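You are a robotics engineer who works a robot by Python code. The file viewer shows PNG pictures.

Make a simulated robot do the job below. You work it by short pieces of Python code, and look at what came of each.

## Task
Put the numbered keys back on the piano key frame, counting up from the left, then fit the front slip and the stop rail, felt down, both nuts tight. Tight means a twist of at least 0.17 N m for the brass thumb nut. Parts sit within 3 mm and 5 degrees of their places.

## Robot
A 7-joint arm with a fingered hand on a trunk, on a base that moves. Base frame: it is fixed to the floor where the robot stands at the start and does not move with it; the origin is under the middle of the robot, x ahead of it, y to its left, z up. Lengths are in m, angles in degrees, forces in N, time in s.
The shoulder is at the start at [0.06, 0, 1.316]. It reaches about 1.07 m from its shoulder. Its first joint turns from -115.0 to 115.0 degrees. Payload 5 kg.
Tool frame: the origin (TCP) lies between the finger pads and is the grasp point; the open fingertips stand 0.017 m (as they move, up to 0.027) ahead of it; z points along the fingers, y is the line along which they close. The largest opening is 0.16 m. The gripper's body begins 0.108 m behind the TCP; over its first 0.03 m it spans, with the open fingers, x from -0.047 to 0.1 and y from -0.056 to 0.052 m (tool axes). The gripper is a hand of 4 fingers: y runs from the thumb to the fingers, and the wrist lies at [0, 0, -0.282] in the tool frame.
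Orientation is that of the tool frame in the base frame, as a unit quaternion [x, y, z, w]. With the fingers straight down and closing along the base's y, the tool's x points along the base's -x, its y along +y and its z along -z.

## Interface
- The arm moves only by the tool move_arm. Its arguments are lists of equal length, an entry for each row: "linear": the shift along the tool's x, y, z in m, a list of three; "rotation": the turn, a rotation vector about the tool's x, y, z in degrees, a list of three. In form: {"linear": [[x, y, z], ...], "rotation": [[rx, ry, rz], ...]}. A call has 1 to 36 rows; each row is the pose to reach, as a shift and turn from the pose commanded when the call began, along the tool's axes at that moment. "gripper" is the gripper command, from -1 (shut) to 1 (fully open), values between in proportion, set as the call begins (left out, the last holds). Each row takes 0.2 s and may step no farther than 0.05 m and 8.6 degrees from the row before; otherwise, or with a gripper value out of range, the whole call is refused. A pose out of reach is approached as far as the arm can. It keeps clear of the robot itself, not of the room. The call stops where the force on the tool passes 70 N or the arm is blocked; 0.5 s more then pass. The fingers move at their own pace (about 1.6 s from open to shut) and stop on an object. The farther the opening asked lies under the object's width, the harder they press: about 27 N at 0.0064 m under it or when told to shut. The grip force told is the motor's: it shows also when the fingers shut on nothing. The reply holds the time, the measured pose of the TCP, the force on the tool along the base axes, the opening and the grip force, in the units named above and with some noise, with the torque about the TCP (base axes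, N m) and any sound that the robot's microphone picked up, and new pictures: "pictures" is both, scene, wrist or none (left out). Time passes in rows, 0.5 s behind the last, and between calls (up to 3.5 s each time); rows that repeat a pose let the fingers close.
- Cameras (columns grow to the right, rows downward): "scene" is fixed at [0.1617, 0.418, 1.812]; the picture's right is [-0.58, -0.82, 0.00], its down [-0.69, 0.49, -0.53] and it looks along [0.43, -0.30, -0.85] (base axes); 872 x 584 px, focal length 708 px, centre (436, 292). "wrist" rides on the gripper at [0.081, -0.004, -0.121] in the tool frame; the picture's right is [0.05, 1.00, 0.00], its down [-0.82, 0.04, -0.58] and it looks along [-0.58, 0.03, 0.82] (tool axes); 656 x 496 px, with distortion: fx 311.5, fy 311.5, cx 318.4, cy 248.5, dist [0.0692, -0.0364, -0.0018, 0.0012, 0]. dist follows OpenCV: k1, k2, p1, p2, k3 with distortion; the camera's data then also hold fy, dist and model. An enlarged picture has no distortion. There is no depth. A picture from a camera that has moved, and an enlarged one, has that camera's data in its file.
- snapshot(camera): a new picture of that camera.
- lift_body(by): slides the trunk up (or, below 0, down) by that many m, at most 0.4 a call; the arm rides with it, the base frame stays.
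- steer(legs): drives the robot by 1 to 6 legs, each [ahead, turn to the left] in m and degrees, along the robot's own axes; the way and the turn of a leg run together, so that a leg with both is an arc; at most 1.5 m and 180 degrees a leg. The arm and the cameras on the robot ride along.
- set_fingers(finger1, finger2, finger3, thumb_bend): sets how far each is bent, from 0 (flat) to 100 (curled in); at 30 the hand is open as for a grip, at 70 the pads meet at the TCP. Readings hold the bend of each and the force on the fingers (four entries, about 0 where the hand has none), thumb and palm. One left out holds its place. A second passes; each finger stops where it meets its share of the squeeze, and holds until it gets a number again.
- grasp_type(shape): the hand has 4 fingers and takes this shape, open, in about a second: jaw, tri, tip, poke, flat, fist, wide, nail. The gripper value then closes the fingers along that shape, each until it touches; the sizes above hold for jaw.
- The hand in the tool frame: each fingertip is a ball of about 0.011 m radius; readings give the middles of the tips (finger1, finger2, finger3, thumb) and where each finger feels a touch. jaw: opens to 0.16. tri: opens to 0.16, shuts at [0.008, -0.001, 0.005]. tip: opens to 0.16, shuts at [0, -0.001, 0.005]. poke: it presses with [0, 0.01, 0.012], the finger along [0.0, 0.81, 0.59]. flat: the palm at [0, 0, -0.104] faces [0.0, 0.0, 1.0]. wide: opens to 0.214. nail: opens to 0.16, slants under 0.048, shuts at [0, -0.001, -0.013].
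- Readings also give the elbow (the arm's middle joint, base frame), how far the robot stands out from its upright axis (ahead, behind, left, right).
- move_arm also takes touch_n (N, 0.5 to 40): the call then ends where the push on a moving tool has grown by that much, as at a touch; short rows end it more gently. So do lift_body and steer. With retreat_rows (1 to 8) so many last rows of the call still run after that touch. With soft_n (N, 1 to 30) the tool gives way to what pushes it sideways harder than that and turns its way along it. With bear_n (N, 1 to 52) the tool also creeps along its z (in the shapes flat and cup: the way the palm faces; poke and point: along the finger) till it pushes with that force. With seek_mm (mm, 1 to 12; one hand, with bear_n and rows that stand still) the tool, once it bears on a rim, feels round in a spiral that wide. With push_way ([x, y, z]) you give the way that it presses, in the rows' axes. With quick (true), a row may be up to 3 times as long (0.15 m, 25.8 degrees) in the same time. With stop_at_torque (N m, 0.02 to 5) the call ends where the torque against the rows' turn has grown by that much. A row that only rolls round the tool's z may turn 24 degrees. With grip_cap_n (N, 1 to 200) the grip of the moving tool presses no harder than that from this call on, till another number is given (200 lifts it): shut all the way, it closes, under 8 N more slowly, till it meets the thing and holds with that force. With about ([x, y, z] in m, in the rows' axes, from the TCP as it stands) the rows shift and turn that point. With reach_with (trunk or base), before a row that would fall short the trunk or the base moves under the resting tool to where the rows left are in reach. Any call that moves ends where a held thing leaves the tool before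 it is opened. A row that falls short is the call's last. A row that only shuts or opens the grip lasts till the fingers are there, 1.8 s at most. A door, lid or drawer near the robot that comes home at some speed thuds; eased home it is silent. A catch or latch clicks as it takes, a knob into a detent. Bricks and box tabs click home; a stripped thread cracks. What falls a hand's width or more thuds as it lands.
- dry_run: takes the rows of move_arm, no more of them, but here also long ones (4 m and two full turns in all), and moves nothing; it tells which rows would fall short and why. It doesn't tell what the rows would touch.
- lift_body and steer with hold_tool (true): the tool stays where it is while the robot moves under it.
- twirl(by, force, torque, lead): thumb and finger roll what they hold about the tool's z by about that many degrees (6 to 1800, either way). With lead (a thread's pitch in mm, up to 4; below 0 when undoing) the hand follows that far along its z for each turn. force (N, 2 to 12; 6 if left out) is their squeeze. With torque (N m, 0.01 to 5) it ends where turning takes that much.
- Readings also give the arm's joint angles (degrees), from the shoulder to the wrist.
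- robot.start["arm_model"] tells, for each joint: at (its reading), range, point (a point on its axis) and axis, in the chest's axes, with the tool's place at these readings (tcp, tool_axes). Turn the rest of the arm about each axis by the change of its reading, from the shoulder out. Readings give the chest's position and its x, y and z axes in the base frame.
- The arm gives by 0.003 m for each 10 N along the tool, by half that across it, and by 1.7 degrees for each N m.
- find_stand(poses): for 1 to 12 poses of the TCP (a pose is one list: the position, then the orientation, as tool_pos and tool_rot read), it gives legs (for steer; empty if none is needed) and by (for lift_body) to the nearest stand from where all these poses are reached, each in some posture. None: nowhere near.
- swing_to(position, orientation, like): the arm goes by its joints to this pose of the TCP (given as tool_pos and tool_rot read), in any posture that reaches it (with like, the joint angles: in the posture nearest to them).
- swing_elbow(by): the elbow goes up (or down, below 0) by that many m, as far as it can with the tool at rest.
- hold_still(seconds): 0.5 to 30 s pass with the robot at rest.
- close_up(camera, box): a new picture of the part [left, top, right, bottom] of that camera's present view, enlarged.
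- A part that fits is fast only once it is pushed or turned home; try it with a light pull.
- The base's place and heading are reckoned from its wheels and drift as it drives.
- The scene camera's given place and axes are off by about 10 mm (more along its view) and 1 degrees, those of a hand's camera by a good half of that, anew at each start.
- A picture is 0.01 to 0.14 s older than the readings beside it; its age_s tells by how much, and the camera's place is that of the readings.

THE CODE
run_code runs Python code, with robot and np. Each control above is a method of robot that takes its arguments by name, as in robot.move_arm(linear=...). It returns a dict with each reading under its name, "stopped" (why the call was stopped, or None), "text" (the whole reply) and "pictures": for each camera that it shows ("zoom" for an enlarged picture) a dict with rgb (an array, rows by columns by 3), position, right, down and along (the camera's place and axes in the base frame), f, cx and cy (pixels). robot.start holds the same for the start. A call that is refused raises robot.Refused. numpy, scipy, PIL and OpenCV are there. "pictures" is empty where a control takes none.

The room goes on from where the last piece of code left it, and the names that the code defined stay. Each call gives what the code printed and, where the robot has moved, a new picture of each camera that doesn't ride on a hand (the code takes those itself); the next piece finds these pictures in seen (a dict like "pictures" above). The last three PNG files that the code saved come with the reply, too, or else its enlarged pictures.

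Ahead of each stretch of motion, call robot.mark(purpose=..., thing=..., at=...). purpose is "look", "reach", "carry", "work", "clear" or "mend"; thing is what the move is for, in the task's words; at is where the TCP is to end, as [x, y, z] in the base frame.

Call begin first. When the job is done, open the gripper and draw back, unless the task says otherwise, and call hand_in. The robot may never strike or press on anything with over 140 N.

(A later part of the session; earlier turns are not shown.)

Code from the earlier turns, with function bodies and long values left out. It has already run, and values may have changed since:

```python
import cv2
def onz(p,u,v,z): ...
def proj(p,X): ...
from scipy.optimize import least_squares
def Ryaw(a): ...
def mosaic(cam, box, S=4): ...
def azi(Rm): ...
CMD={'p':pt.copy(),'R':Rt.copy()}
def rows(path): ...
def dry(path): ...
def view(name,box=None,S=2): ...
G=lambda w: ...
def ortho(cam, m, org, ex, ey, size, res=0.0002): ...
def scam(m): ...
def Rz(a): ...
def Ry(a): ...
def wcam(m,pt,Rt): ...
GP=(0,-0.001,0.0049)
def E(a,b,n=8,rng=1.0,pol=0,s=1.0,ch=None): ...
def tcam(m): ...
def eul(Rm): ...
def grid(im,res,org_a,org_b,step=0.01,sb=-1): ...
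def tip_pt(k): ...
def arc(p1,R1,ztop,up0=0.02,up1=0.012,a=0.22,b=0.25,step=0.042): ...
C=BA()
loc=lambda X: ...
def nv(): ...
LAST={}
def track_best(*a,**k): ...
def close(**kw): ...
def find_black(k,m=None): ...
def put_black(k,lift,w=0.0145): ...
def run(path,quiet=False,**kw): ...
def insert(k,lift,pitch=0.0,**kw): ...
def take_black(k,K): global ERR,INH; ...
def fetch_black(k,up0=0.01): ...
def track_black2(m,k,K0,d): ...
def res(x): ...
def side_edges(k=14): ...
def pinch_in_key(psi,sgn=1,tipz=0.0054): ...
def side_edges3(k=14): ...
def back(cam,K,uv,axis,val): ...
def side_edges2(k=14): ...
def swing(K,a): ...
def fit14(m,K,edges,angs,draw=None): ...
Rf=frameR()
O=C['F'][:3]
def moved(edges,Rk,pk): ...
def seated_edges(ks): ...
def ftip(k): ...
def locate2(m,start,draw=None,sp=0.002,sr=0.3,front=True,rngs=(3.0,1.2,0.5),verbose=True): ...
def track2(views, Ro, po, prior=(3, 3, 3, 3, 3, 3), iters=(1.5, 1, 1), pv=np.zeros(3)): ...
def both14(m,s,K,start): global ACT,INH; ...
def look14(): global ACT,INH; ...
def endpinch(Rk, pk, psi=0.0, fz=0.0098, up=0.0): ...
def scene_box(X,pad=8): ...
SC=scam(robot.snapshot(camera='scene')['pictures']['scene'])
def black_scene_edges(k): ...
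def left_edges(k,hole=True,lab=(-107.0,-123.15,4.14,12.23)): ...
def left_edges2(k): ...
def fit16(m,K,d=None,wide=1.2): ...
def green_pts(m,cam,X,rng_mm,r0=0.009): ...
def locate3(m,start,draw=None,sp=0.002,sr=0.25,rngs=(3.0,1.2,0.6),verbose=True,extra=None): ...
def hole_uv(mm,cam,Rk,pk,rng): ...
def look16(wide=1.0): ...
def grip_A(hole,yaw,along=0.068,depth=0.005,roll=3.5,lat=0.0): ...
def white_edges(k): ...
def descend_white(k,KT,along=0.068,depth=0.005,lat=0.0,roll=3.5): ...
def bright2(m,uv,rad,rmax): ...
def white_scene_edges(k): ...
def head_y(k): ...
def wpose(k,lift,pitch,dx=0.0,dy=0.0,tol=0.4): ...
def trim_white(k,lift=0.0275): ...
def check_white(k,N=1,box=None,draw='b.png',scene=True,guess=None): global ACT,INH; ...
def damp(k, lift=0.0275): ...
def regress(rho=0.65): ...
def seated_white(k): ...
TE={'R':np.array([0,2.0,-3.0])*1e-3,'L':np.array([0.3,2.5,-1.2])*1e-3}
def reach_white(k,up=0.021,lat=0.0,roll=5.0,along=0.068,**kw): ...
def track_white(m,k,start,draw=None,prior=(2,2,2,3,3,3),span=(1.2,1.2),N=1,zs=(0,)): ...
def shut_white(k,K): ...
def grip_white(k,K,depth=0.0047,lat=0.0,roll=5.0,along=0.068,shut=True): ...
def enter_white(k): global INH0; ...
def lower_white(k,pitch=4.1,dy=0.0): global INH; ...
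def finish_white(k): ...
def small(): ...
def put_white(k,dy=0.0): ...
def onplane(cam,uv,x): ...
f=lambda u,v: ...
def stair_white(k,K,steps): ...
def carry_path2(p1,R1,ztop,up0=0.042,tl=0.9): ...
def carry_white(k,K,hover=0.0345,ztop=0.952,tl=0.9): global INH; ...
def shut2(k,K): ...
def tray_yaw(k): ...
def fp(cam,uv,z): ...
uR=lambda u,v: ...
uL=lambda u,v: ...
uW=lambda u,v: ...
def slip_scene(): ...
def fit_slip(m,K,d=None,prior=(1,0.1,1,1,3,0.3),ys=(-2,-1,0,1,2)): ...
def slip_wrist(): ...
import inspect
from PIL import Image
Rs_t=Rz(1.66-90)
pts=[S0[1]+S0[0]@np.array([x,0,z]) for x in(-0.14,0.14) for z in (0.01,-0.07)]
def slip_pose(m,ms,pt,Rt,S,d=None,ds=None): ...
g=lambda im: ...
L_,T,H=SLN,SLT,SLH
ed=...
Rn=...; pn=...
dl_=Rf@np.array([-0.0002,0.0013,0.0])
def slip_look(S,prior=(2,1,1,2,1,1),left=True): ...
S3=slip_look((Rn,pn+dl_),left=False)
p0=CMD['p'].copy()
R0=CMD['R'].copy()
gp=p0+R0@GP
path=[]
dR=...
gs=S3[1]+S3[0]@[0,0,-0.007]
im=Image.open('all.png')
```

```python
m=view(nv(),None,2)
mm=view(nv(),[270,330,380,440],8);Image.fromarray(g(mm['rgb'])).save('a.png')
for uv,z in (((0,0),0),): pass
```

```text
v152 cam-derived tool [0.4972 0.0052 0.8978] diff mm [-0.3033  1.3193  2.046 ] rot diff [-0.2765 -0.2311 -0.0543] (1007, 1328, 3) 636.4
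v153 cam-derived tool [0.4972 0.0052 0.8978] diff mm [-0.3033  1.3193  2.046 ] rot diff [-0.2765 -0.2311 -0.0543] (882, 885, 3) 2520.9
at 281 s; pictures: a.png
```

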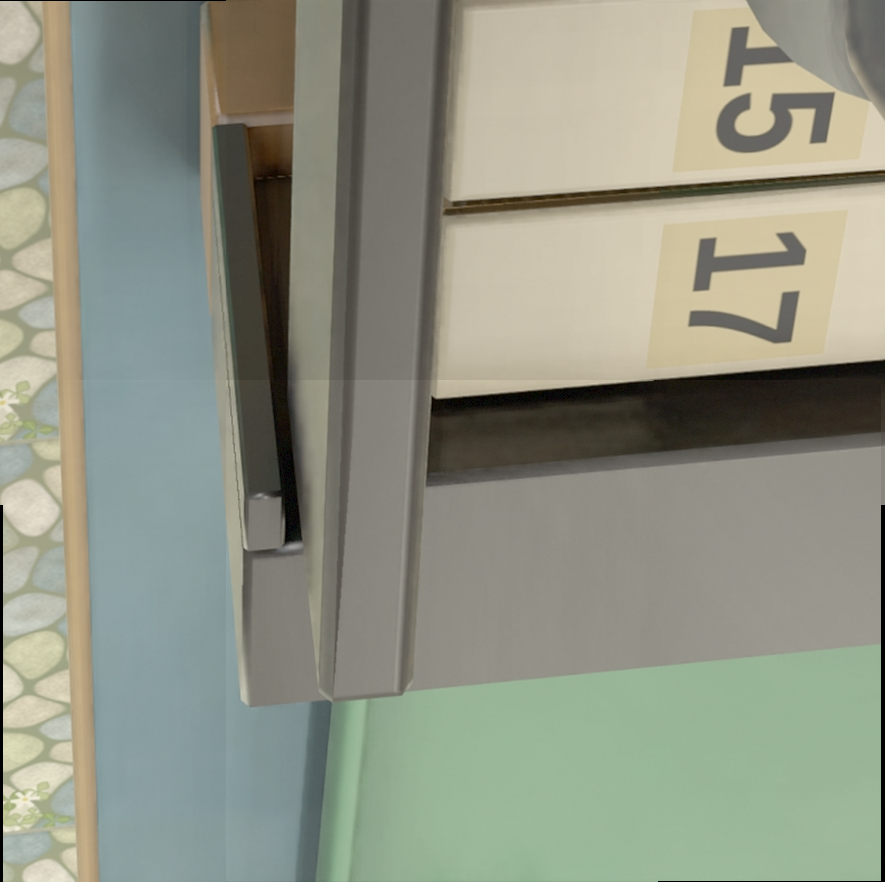

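```python
robot.mark(purpose='clear',thing='front slip',at=[float(v) for v in CMD['p']])
r=run([(CMD['p']-[0,0,0.0008],CMD['R'])]*2,gripper=G(0.016),pictures='none');print(r['text'][-300:])
mm=view(nv(),[270,330,380,440],6);Image.fromarray(g(mm['rgb'])).save('a.png')
ms=mosaic('scene',scene_box(pts,20),5);Image.fromarray(g(ms['rgb'])).save('b.png')
```

```text
t 282.1 cmd [0.4975 0.0039 0.8949] 91.83 rows 2 pos [0.4978, 0.0044, 0.8962] F [0.5, 0.3, 0.4] T [-0.01, 0.0, 0.03] w 0.0158 ff [0.1, 0.1, 0.1, 0.0, 0.1, 0.0] J7 23.2 {}
t the tool's z of: [240.0, -310.0]
trunk travel left (down, up): [-0.968, 0.022]
robot x, y, heading: [0.1428, -0.0255, -22.8]
stands out: [0.436, 0.302, 0.345, 0.345]
chest position: [0.1439, -0.0263, 1.3582]
chest axes: [[0.9238, -0.3828, -0.0001], [0.3828, 0.9238, -0.0001], [0.0001, 0.0001, 1.0]]
v154 cam-derived tool [0.4961 0.0048 0.8951] diff mm [-1.3802  0.9016  0.1798] rot diff [-0.0566 -0.2101 -0.0803] (668, 664, 3) 1892.1
at 282 s; pictures: scene, a.png, b.png
```

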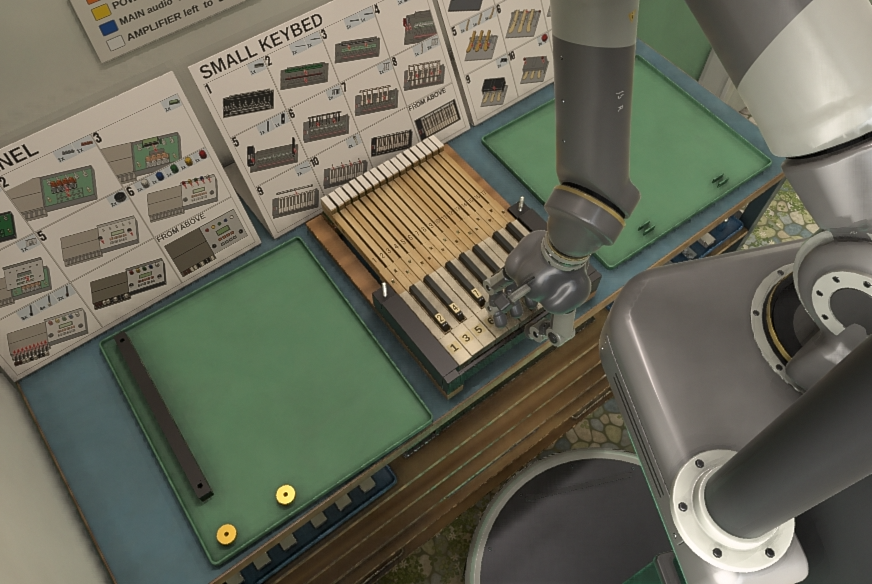

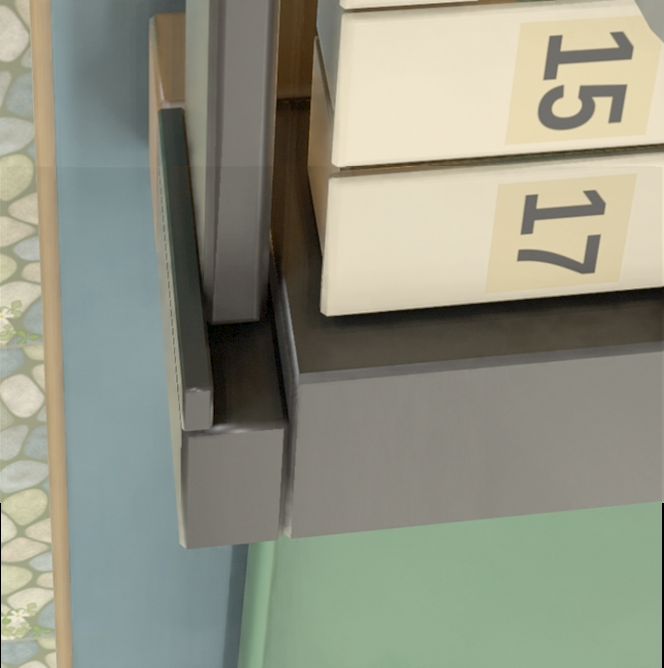

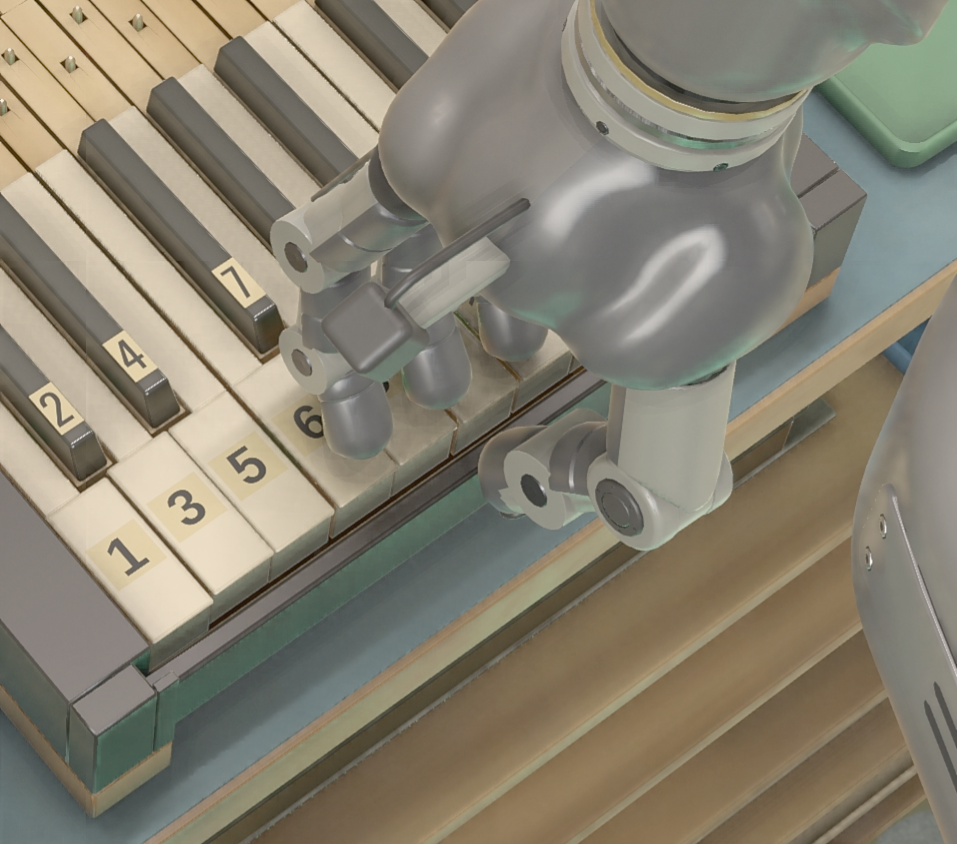

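```python
m=view(nv(),None,2);d=m['rgb'].copy()
pt,Rt=locate3(m,(CMD['p']+np.array([-0.0006,0.0008,0.0008]),CMD['R']),sp=0.0008);print((pt-CMD['p'])*1e3)
edS=[E((-L_+10,T,-0.3),(-10,T,-0.3),24,0.7,0,1),E((-L_+10,-2.2,0),(-25,-2.2,0),14,0.5,0,2),E((-110,-T,-H),(-15,-T,-H),12,0.8,0,2)]
edW=[E((-75,2.2,0),(L_,2.2,0),24,0.5,0,1.5),E((-75,-2.2,0),(L_,-2.2,0),24,0.5,0,1.5),E((L_,T,-0.5),(L_,-T,-0.5),5,1.0,0,1)]
res_=[]
for z in (8,10,12,14,16):
    for x in (-183,-181.5):
        Rn,pn,inf=track2([(ms,scam(ms),edS,0.12,None),(m,wcam(m,pt,Rt),edW,0.2,None)],Rs_t,O+Rf@np.array([x,0,z])*1e-3,prior=(3,1,1,1,2,3),iters=(2,1.5,1,1))
        res_.append((inf['inl']*inf['n'],Rn,pn));print(z,x,inf['inl']*inf['n'],loc(pn),eul(Rs_t.T@Rn).round(2),inf['per'])
b=max(res_,key=lambda q:q[0]);ds=g(ms['rgb']);d=g(m['rgb'])
Rn,pn,inf=track2([(ms,scam(ms),edS,0.12,ds),(m,wcam(m,pt,Rt),edW,0.2,d)],b[1],b[2],prior=(3,1,1,1,2,3),iters=(1,1));print(loc(pn),eul(Rs_t.T@Rn).round(2),inf)
Image.fromarray(d).save('a.png');Image.fromarray(ds).save('b.png')
```

```text
v155 cam-derived tool [0.4961 0.0048 0.8951] diff mm [-1.3802  0.9016  0.1798] rot diff [-0.0566 -0.2101 -0.0803] (1007, 1328, 3) 636.4
locate: tips 4 med 0.20 felts 0 mean,sd None d [ 0.01 -0.29  0.06] [0.35 0.66 0.75] sd [0.19 0.31 0.18] [0.69 0.61 1.09]
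[-0.2491  1.4614  1.5538]
8 -183 29.0 [-183.     0.     7.4] [-1.75 -0.1   0.14] [(2, 2), (27, 29)]
8 -181.5 74.0 [-180.9    0.2    7.1] [ 2.71 -0.47  0.09] [(23, 25), (51, 51)]
10 -183 47.0 [-183.6    0.7   14.1] [0.99 1.73 0.35] [(19, 21), (28, 29)]
10 -181.5 83.0 [-181.5    0.5   12.1] [0.11 0.82 0.26] [(32, 32), (51, 52)]
12 -183 51.0 [-183.8    6.2   15.3] [12.59  0.28  0.19] [(22, 24), (29, 29)]
12 -181.5 83.0 [-181.5    0.5   12.1] [0.11 0.81 0.26] [(32, 32), (51, 51)]
14 -183 54.0 [-184.3   -0.2   20.4] [0.38 0.33 0.15] [(30, 30), (24, 24)]
14 -181.5 75.0 [-182.9   -0.4   22.6] [-1.88 -3.79 -0.36] [(26, 35), (49, 50)]
16 -183 59.0 [-184.2    0.7   19.6] [0.43 1.1  0.29] [(32, 32), (27, 27)]
16 -181.5 91.0 [-181.9    0.1   14.8] [-0.22 -0.88  0.03] [(38, 45), (53, 53)]
[-181.9    0.1   14.6] [-0.16 -0.94  0.01] {'inl': 0.9361702127659575, 'n': 94, 'per': [(35, 41), (53, 53)], 'sd': array([0.19, 0.25, 0.08, 0.94, 0.08, 0.42]), 'd': array([ 0.06, -0.06, -0.02, -0.05,  0.01, -0.1 ])}
at 282 s; pictures: a.png, b.png
```

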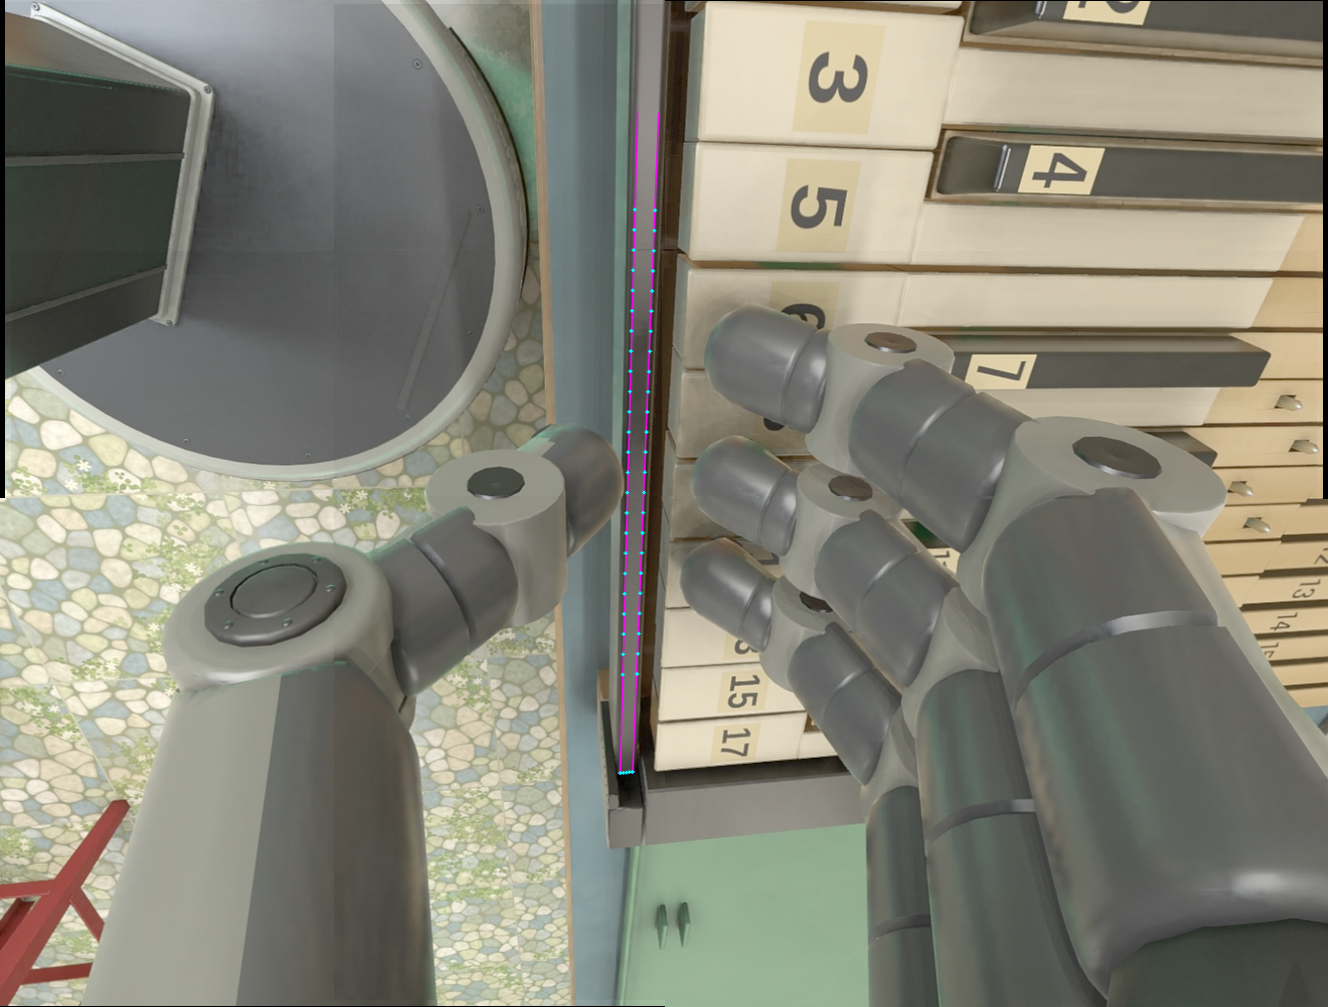

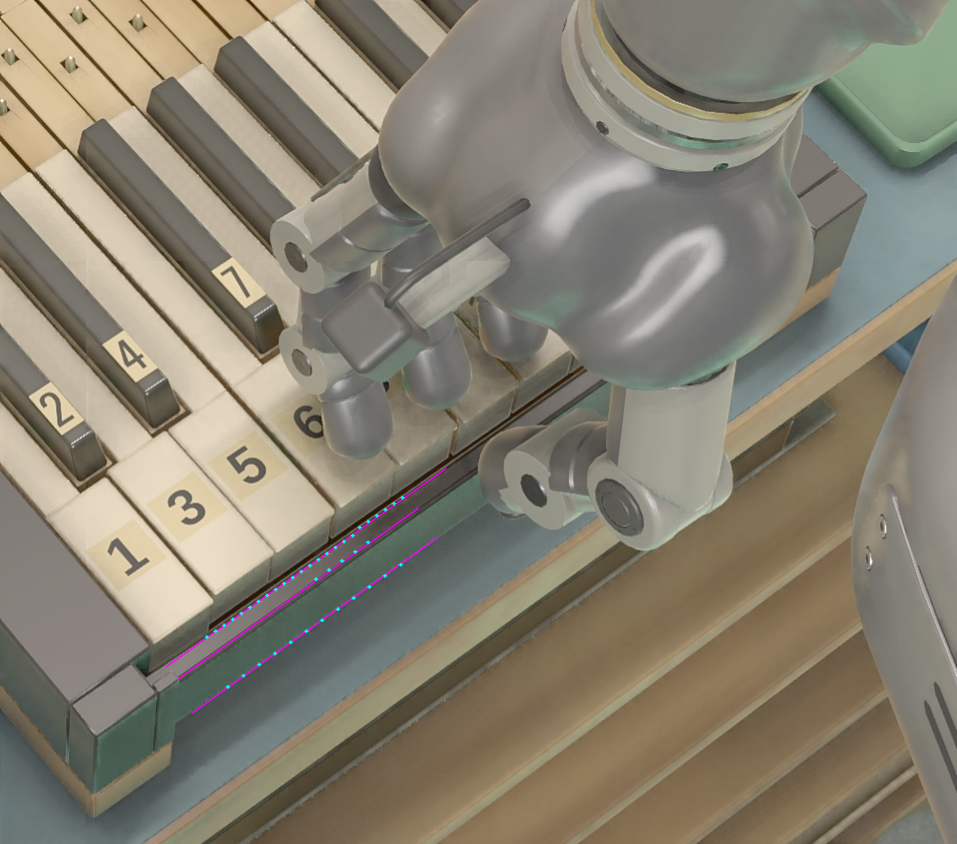

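```python
mr=mosaic('scene',[100,320,230,515],6);Image.fromarray(g(mr['rgb'])).save('a.png')
m1=mosaic('scene',[180,470,225,510],16);m2=mosaic('scene',[105,325,150,365],16)
Image.fromarray(np.hstack([cv2.resize(g(m1['rgb']),(720,640)),cv2.resize(g(m2['rgb']),(720,640))])).save('b.png')
mn=mosaic('scene',[205,475,305,555],10);Image.fromarray(g(mn['rgb'])).save('c.png')
print(m1['rgb'].shape,m2['rgb'].shape,mn['rgb'].shape)
print({k:v for k,v in C['X'].items() if k[0] not in ('red','grn')})
```

```text
(647, 871, 3) (648, 871, 3) (804, 1002, 3)
{('blk', 1): array([0.8195, 0.3843, 0.8583]), ('blk', 12): array([0.8199, 0.452 , 0.8583]), ('blk', 16): array([0.8194, 0.3503, 0.8583]), ('blk', 4): array([0.8089, 0.4138, 0.8584]), ('blk', 8): array([0.8191, 0.3164, 0.8583]), ('blk', 9): array([0.819 , 0.2823, 0.8583]), ('hole', 1): array([0.6648, 0.3574, 0.8452]), ('hole', 10): array([ 0.7728, -0.3813,  0.8452]), ('hole', 11): array([ 0.6074, -0.3949,  0.8452]), ('hole', 12): array([0.6547, 0.4533, 0.8452]), ('hole', 13): array([ 0.7067, -0.3812,  0.8451]), ('hole', 14): array([ 0.8059, -0.3954,  0.8452]), ('hole', 15): array([ 0.5743, -0.3808,  0.8452]), ('hole', 16): array([0.6683, 0.3511, 0.8452]), ('hole', 17): array([0.6538, 0.249 , 0.8452]), ('hole', 2): array([ 0.7396, -0.3952,  0.8452]), ('hole', 3): array([0.6537, 0.2149, 0.8452]), ('hole', 4): array([0.6576, 0.415 , 0.8452]), ('hole', 5): array([ 0.6404, -0.381 ,  0.8452]), ('hole', 6): array([ 0.8391, -0.3815,  0.8452]), ('hole', 7): array([ 0.6735, -0.3951,  0.8452]), ('hole', 8): array([0.6541, 0.3171, 0.8452]), ('hole', 9): array([0.668 , 0.283 , 0.8452]), ('lab', 2): array([ 0.7399, -0.2811,  0.858 ]), ('lab', 4): array([0.5426, 0.4154, 0.8574]), ('nut', 0): array([0.4946, 0.5043, 0.8382]), ('nut', 1): array([0.4951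, 0.415 , 0.8381]), ('railh', 0): array([0.5701, 0.5037, 0.8445]), ('stud', 'L'): array([0.6589, 0.144 , 0.9087]), ('stud', 'R'): array([ 0.6667, -0.1258,  0.9087])}
at 282 s; pictures: a.png, b.png, c.png
```

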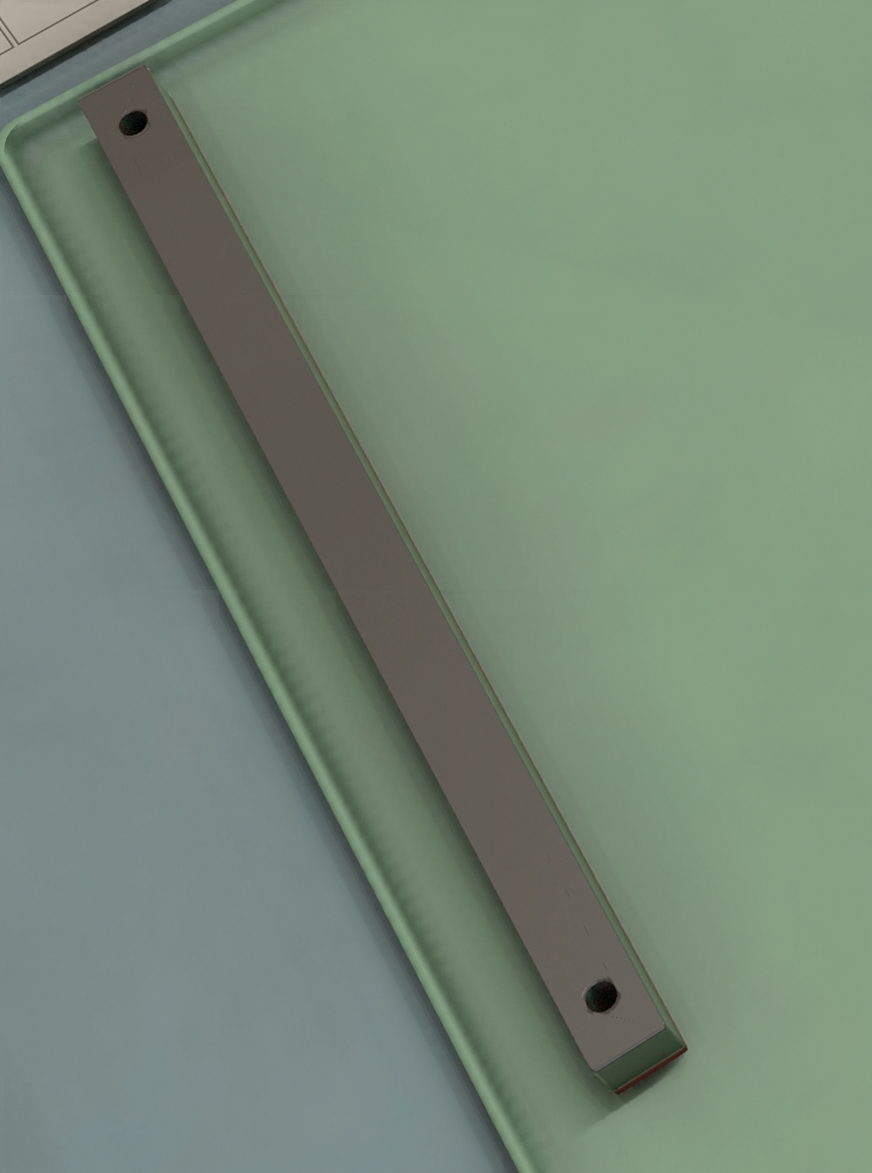

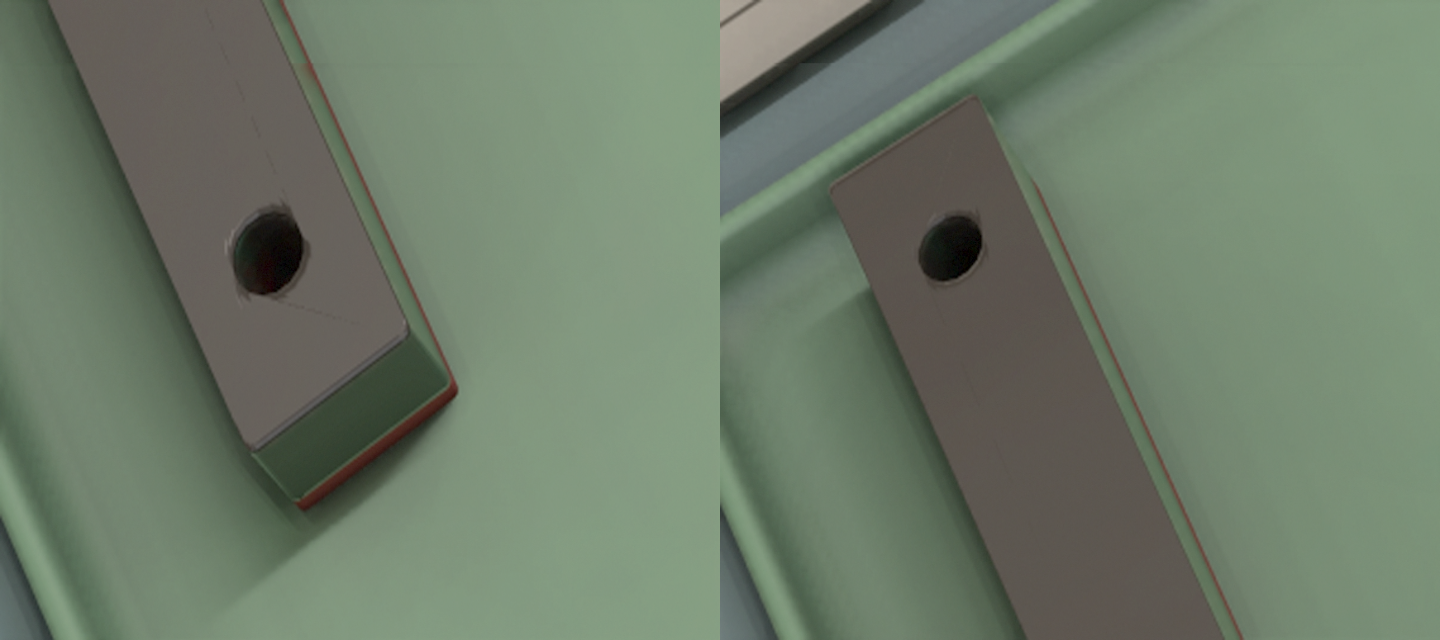

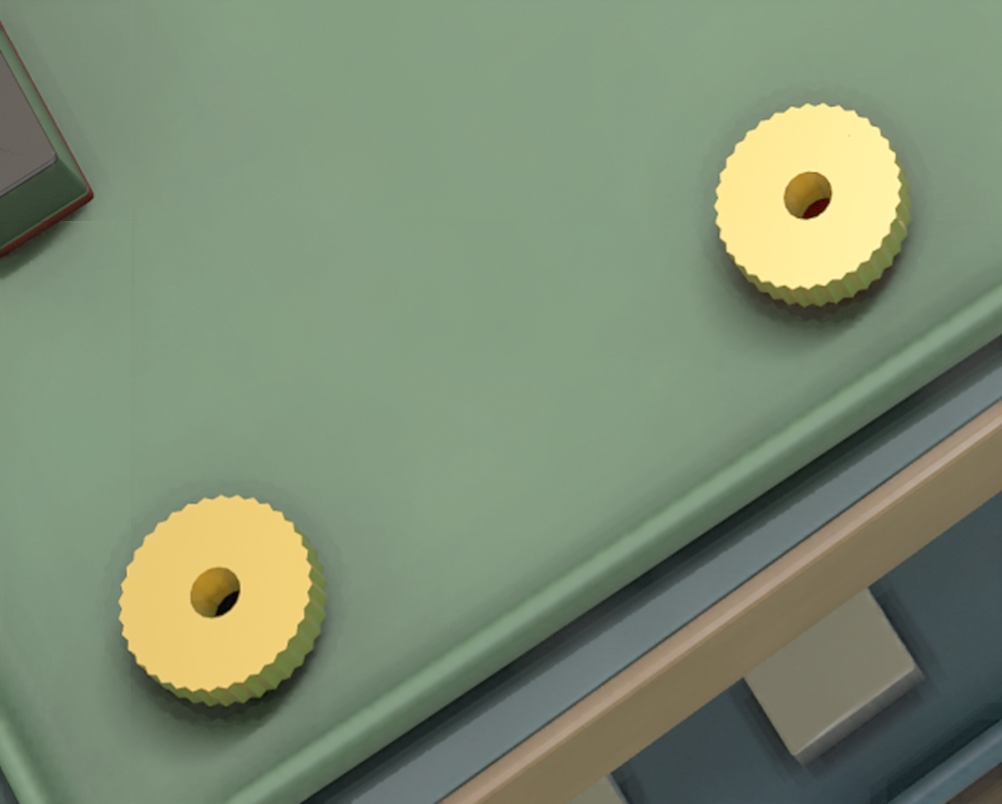

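```python
def ell_fit(m,cam,X,r0,nrm=np.array([0,0,1.]),pol=1,rng=1.0,n=48,ch=0,draw=None,sel=None,it=2,fixr=False):
    # circle of about radius r0 round X in the plane with normal nrm; pol=1: darker inside
    img=m['rgb'][...,ch].astype(np.float32) if ch is not None else m['rgb'].astype(np.float32).mean(2)
    img=cv2.GaussianBlur(img,(0,0),0.8)
    e1=np.cross(nrm,[0,1,0.1]);e1/=np.linalg.norm(e1);e2=np.cross(nrm,e1);X=np.array(X,float)
    for _ in range(it):
        P=[];W=[]
        for a in np.linspace(0,2*np.pi,n,endpoint=False):
            dv=e1*np.cos(a)+e2*np.sin(a)
            if sel is not None and not sel(dv): continue
            rs=r0+np.linspace(-rng,rng,41)*1e-3
            U=np.array([proj(cam,X+dv*q) for q in rs]).astype(np.float32)
            if U.min()<1 or U[:,0].max()>img.shape[1]-2 or U[:,1].max()>img.shape[0]-2: continue
            v=cv2.remap(img,U[None,:,0],U[None,:,1],cv2.INTER_LINEAR)[0];gr=np.gradient(v)*(pol if pol else 1)
            if not pol: gr=np.abs(gr)
            i=gr.argmax()
            if i in(0,40): continue
            wv=np.clip(gr-gr[i]*0.5,0,None);lo=i;hi=i
            while lo>0 and wv[lo-1]>0: lo-=1
            while hi<40 and wv[hi+1]>0: hi+=1
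            q=(rs[lo:hi+1]*wv[lo:hi+1]).sum()/wv[lo:hi+1].sum();P.append([q*np.cos(a),q*np.sin(a)]);W.append(gr[i])
        P=np.array(P)
        s=least_squares(lambda x:(np.hypot(*(P-x[:2]).T)-(r0 if fixr else x[2]))*1e3,[0,0,r0],loss='cauchy',f_scale=0.15,x_scale=1e-3)
        X0=X.copy();X=X+e1*s.x[0]+e2*s.x[1];r0=r0 if fixr else s.x[2]
    if draw is not None:
        for p in P:
            u=proj(cam,X0+e1*p[0]+e2*p[1]);cv2.circle(draw,tuple((u*16).astype(int)),20,(0,255,255),-1,cv2.LINE_AA,4)
    return X,r0,float(np.median(np.abs(s.fun))),len(P)
c1,c2=scam(m1),scam(m2)
for z in (0.843,0.8445,0.846):
    h0=ell_fit(m1,c1,onz(c1,268*871/720,252*647/640,z),0.0035);h1=ell_fit(m2,c2,onz(c2,232*871/720,248*648/640,z),0.0035)
    print(z,h0,h1,np.linalg.norm(h0[0]-h1[0]))
print(np.linalg.norm(C['X'][('stud','L')]-C['X'][('stud','R')]))
z=0.8445;f1=lambda u,v,z:onz(c1,u*871/720,v*647/640,z)
A=f1(251,452,z);B=f1(410,330,z);print(A,B,np.linalg.norm(A-B))
def vert(cam,uv,A):
    zs=np.linspace(A[2]-0.03,A[2]+0.03,601);e=[np.linalg.norm(proj(cam,np.r_[A[:2],q])-uv) for q in zs];return zs[np.argmin(e)].round(4),min(e).round(1)
print(vert(c1,np.array([298*871/720,501*647/640]),A),vert(c1,np.array([302*871/720,511*647/640]),A),vert(c1,np.array([453*871/720,382*647/640]),B),vert(c1,np.array([459*871/720,392*647/640]),B))
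f2=lambda u,v,z:onz(c2,u*871/720,v*648/640,z);print(f2(109,188,z),f2(257,94,z))
cn=scam(mn)
for uv in ((215,592),(808,196)):
    print(ell_fit(mn,cn,onz(cn,*uv,0.8382),0.0031,ch=2,pol=1),ell_fit(mn,cn,onz(cn,*uv,0.8382),0.0122,ch=0,pol=-1))
```

```text
0.843 (array([0.5706, 0.504 , 0.843 ]), np.float64(0.0035823363966497167), 0.041674217416578244, 48) (array([0.8406, 0.5028, 0.843 ]), np.float64(0.0035379488715368587), 0.028709646808167382, 48) 0.26994455909006354
0.8445 (array([0.57  , 0.5039, 0.8445]), np.float64(0.003576271048658012), 0.03997783553285933, 48) (array([0.8395, 0.5027, 0.8445]), np.float64(0.00353229106213655), 0.02933233933843536, 48) 0.2695210374221647
0.846 (array([0.5694, 0.5037, 0.846 ]), np.float64(0.003571077110707923), 0.04180984682551321, 48) (array([0.8384, 0.5025, 0.846 ]), np.float64(0.0035266233548203046), 0.02866913654596165, 48) 0.2690968929908043
0.2699208676166087
[0.5555 0.5126 0.8445] [0.5556 0.495  0.8445] 0.017686658518064124
(np.float64(0.8282), np.float64(3.5)) (np.float64(0.8259), np.float64(0.5)) (np.float64(0.8282), np.float64(1.2)) (np.float64(0.8255), np.float64(0.6))
[0.8537 0.5114 0.8445] [0.8535 0.4936 0.8445]
(array([0.4945, 0.5042, 0.8382]), np.float64(0.003234801519241906), 0.015516559096396274, 48) (array([0.4945, 0.5042, 0.8382]), np.float64(0.012279251523300387), 0.07803240370133496, 48)
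(array([0.495 , 0.4156, 0.8382]), np.float64(0.0032324363173258327), 0.013256048064464636, 48) (array([0.495 , 0.4156, 0.8382]), np.float64(0.012299142582514275), 0.12487901549662098, 48)
at 282 s; pictures: none, as the robot has not moved
```

```python
ims=[]
for s in 'LR':
    u=proj(SC,C['X'][('stud',s)]);b=[u[0]-22,u[1]-8,u[0]+22,u[1]+30];q=mosaic('scene',b,16);ims.append(cv2.resize(g(q['rgb']),None,fx=0.9,fy=0.9));print(q['rgb'].shape,q['f'])
h=min(i.shape[0] for i in ims);Image.fromarray(np.hstack([i[:h] for i in ims])).save('a.png')
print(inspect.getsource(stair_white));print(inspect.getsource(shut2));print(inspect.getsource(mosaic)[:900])
print([ (k,loc(tip_pt(k))) for k in range(1,18)])
```

```text
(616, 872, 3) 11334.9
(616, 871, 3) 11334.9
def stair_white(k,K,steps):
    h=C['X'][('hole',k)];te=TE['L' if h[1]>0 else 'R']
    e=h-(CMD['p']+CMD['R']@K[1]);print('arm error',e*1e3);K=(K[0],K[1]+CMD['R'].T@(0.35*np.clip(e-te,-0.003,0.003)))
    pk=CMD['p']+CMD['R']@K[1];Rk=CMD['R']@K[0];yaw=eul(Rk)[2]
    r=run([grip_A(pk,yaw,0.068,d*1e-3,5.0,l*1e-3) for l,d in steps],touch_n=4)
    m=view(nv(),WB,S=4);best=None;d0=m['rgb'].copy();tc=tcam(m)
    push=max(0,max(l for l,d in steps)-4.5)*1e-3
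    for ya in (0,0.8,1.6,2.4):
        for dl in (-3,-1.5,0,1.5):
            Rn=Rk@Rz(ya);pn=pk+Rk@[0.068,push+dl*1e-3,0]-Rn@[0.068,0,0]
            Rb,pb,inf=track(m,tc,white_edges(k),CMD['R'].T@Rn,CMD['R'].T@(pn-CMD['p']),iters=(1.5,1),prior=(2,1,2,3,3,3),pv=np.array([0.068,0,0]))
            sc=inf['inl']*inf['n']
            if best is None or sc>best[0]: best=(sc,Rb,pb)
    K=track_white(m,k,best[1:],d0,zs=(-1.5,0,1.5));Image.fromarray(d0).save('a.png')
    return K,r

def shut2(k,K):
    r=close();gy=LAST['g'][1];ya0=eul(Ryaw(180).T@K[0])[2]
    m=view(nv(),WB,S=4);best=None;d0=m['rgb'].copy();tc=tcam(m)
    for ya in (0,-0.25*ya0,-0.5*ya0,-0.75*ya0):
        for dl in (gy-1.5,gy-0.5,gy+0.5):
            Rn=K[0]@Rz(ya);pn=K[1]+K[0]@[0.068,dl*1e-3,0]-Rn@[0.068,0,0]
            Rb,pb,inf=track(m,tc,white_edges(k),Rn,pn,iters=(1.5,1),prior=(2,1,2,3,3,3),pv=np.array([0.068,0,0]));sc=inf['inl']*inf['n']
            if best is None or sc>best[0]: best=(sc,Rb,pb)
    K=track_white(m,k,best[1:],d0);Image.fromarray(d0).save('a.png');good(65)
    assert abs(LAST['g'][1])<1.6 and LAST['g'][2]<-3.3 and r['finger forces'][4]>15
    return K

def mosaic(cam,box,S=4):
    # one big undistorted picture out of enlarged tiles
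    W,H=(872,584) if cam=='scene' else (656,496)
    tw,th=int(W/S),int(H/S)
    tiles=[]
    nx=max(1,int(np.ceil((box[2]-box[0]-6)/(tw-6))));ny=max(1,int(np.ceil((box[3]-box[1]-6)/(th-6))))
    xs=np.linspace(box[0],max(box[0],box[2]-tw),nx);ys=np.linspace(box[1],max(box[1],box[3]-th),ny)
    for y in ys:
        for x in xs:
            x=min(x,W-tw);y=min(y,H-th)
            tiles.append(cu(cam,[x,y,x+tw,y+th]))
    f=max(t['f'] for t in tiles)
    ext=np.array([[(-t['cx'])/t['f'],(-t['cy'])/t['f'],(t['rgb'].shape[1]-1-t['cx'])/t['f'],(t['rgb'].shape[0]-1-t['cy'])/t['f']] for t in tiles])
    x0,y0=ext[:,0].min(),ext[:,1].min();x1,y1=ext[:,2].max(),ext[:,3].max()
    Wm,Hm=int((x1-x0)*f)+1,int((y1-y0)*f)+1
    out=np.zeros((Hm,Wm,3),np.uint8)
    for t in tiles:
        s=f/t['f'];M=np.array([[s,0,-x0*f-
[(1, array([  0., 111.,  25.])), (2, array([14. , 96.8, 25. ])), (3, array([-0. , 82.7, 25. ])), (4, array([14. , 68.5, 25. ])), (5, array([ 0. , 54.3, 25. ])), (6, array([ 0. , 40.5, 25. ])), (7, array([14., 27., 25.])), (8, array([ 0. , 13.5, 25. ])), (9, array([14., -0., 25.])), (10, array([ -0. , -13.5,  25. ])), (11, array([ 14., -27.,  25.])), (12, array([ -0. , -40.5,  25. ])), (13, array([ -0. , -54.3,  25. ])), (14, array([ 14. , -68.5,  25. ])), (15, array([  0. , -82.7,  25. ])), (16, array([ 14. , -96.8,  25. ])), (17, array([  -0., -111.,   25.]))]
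at 282 s; pictures: a.png
```

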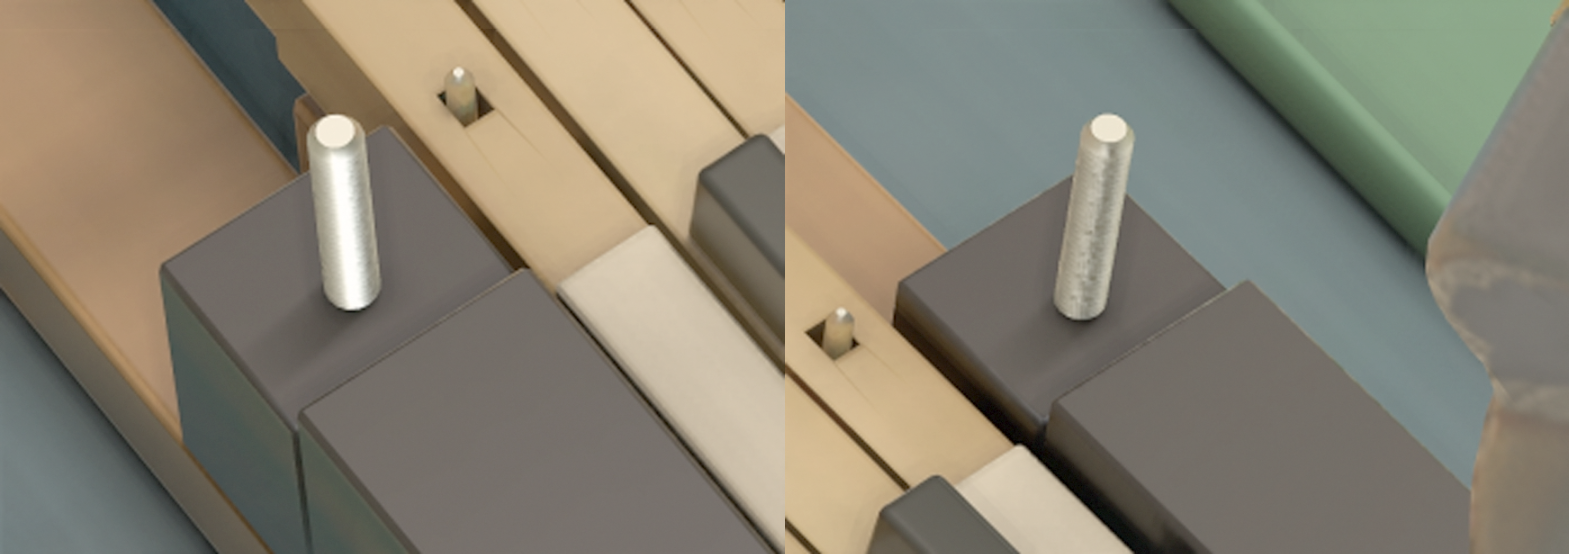

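```python
cr=scam(mr)
im=ortho(cr,mr,[0.62,0.545,0.834],[1,0,0],[0,-1,0],(0.08,0.06),res=0.0001)
Image.fromarray(grid(g(im),0.0001,0.62,0.545,step=0.005)).save('a.png')
prof=im[:,200:600].astype(float).mean((1,2))
for i in range(40,200,5): print(round(545-i*0.1,1),round(prof[i]),end=' | ')
```

```text
541.0 61 | 540.5 58 | 540.0 56 | 539.5 53 | 539.0 49 | 538.5 43 | 538.0 36 | 537.5 32 | 537.0 28 | 536.5 56 | 536.0 74 | 535.5 84 | 535.0 90 | 534.5 83 | 534.0 68 | 533.5 52 | 533.0 43 | 532.5 42 | 532.0 45 | 531.5 49 | 531.0 53 | 530.5 57 | 530.0 61 | 529.5 64 | 529.0 66 | 528.5 67 | 528.0 68 | 527.5 70 | 527.0 71 | 526.5 71 | 526.0 72 | 525.5 71 | def descend_white(k,KT,along=0.068,depth=0.005,lat=0.0,roll=3.5):
    pk=CMD['p']+CMD['R']@KT[1];Rk=CMD['R']@KT[0];yaw=eul(Rk)[2]
    pc,Rc=grip_A(pk,yaw,along,depth,roll,lat);dz=CMD['p'][2]-pc[2];print('shift',(pc-CMD['p'])*1e3)
    r=run([(pc+[0,0,dz*0.62],Rc),(pc+[0,0,dz*0.2],Rc),(pc,Rc)],touch_n=4)
    return (CMD['R'].T@Rk,CMD['R'].T@(pk-CMD['p'])),r

at 282 s; pictures: a.png
```

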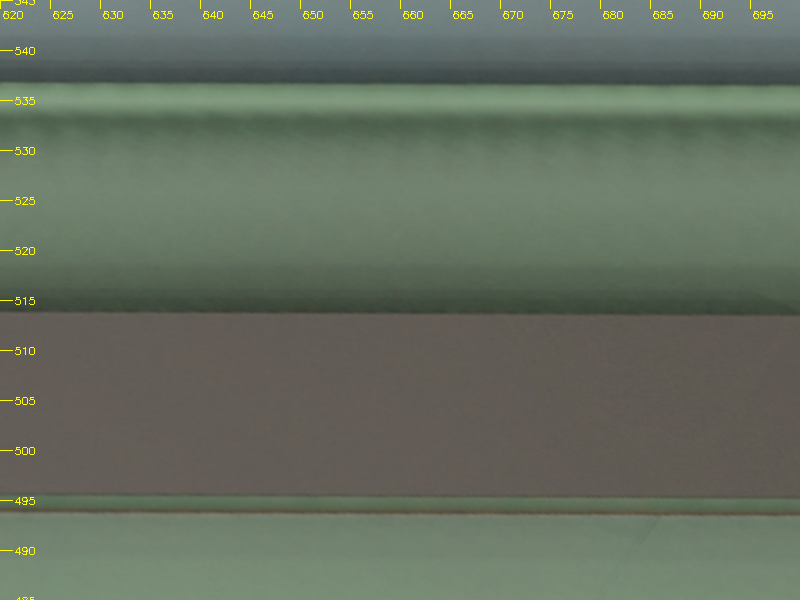

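```python
RC=np.array([0.7052,0.5034,0.8438]);RYAW=-0.25;RL,RW,RH_=149.2,9.0,18.5;ALONG=-0.048
def rail_wrist(x0=-130):
    W=8.8
    return [E((x0,W,-0.2),(-85,W,-0.2),10,0.8,0,1),E((x0,-W,-0.2),(-65,-W,-0.2),12,0.6,0,1.5),E((20,W,-0.2),(RL,W,-0.2),14,0.8,0,1),E((20,-W,-0.2),(RL,-W,-0.2),14,0.6,0,1.5),E((RL,W,-0.3),(RL,-W,-0.3),6,1.5,0,1)]
p1,R1=grip_A(RC,RYAW,along=ALONG,depth=0.004,roll=5.5,lat=-0.002);p1=p1+[0,0,0.021]-TE['L']
path=arc(p1,R1,0.93,up0=0.018)
L,Q=rows(path);t=robot.dry_run(linear=L,rotation=Q)['text'];print(len(L),t);assert t.startswith('every row')
for p,Rm in path: print(p.round(3),round(azi(Rm)),end=' ')
```

```text
18 every row is in reach
fingertips at the last pose, as now bent (base frame): [[0.627, 0.52, 0.861], [0.657, 0.519, 0.862], [0.687, 0.519, 0.862], [0.657, 0.481, 0.86]]
[0.498 0.004 0.914] 92 [0.505 0.028 0.923] 96 [0.52  0.074 0.929] 100 [0.533 0.115 0.93 ] 105 [0.543 0.147 0.93 ] 112 [0.553 0.177 0.93 ] 118 [0.562 0.205 0.93 ] 125 [0.571 0.233 0.93 ] 132 [0.58 0.26 0.93] 139 [0.589 0.287 0.93 ] 146 [0.598 0.315 0.93 ] 153 [0.607 0.344 0.93 ] 159 [0.617 0.375 0.93 ] 166 [0.629 0.414 0.925] 170 [0.643 0.458 0.912] 174 [0.654 0.492 0.893] 177 [0.657 0.5   0.877] 180 [0.657 0.5   0.865] 180
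at 282 s; pictures: scene
```

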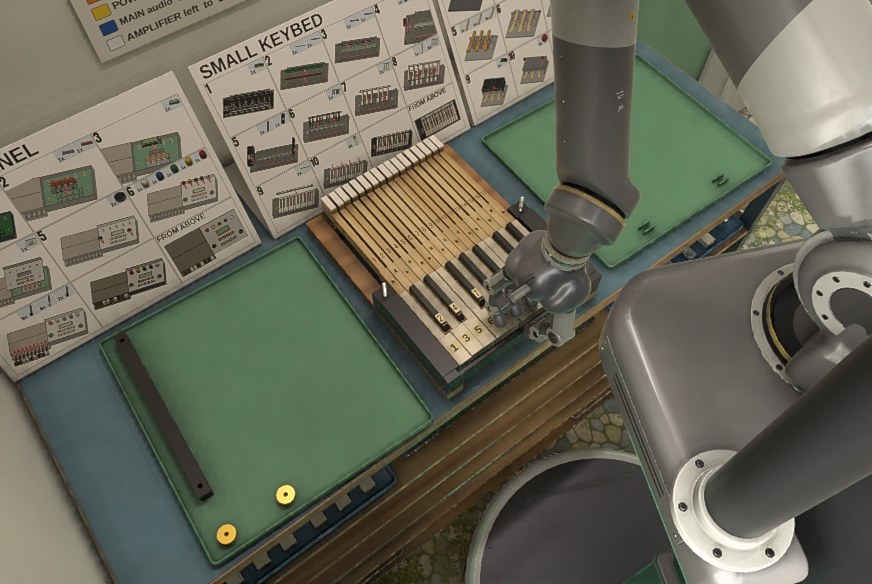

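```python
robot.mark(purpose='reach',thing='stop rail',at=[float(x) for x in p1-[0,0,0.023]])
r=run(path,gripper=G(0.026),pictures='none');print(r['joint angles'],r['fingertips'],r['chest position'])
m=view(nv(),None,2);d=m['rgb'].copy();pt=(np.array(r['tool_pos'])+CMD['p']+TE['L'])/2
def fit_rail(m,K,d=None,prior=(0.5,0.3,1,2,3,2),ys=(-3,-1.5,0,1.5,3),x0=-130):
    Rb,pb,inf=track_best(m,tcam(m),rail_wrist(x0),*K,[(0,y,0) for y in ys],prior=prior,draw=d,iters=(2,1.3,1))
    g_=Rb.T@(GP-pb)*1e3;print('rail in tool',(pb*1e3).round(2),eul(Ryaw(180).T@Rb).round(2),inf,'grip point',g_.round(2));LAST['g']=g_;return Rb,pb
KR=fit_rail(m,(CMD['R'].T@Rz(RYAW),CMD['R'].T@(RC-pt)),d);Image.fromarray(d).save('a.png')
print('arm error',(RC-(CMD['p']+CMD['R']@KR[1]))*1e3)
ms=mosaic('scene',scene_box(pts,20),5);Image.fromarray(g(ms['rgb'])).save('b.png')
```

```text
t 286.2 cmd [0.6569 0.5001 0.865 ] 179.75 rows 18 pos [0.6576, 0.4994, 0.8657] F [0.1, 0.9, 0.1] T [0.01, 0.01, 0.0] w 0.0258 ff [0.0, 0.0, 0.0, 0.0, 0.1, 0.0] J7 -42.6 {}
[-60.3, 81.7, 23.2, 54.7, -41.4, 51.6, -42.6] [[0.0305, 0.024, 0.008], [-0.0002, 0.0237, 0.0053], [-0.0303, 0.0237, 0.0067], [-0.0005, -0.0259, 0.0051]] [0.1448, -0.0273, 1.3582]
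v156 cam-derived tool [0.6591 0.4993 0.8649] diff mm [ 2.1697 -0.7979 -0.0852] rot diff [-0.4297 -0.0081  0.0722] (1007, 1328, 3) 636.4
rail in tool [-40.65  -1.35  16.55] [-5.34  0.19  0.02] {'inl': 1.0, 'n': 52, 'sd': array([0.44, 0.14, 0.03, 1.18, 0.05, 0.32]), 'd': array([ 0.04, -0.01, -0.  , -0.16, -0.01,  0.06])} grip point [-40.69  -0.71  11.5 ]
arm error [ 7.6523  3.198  -4.5693]
at 286 s; pictures: scene, a.png, b.png
```

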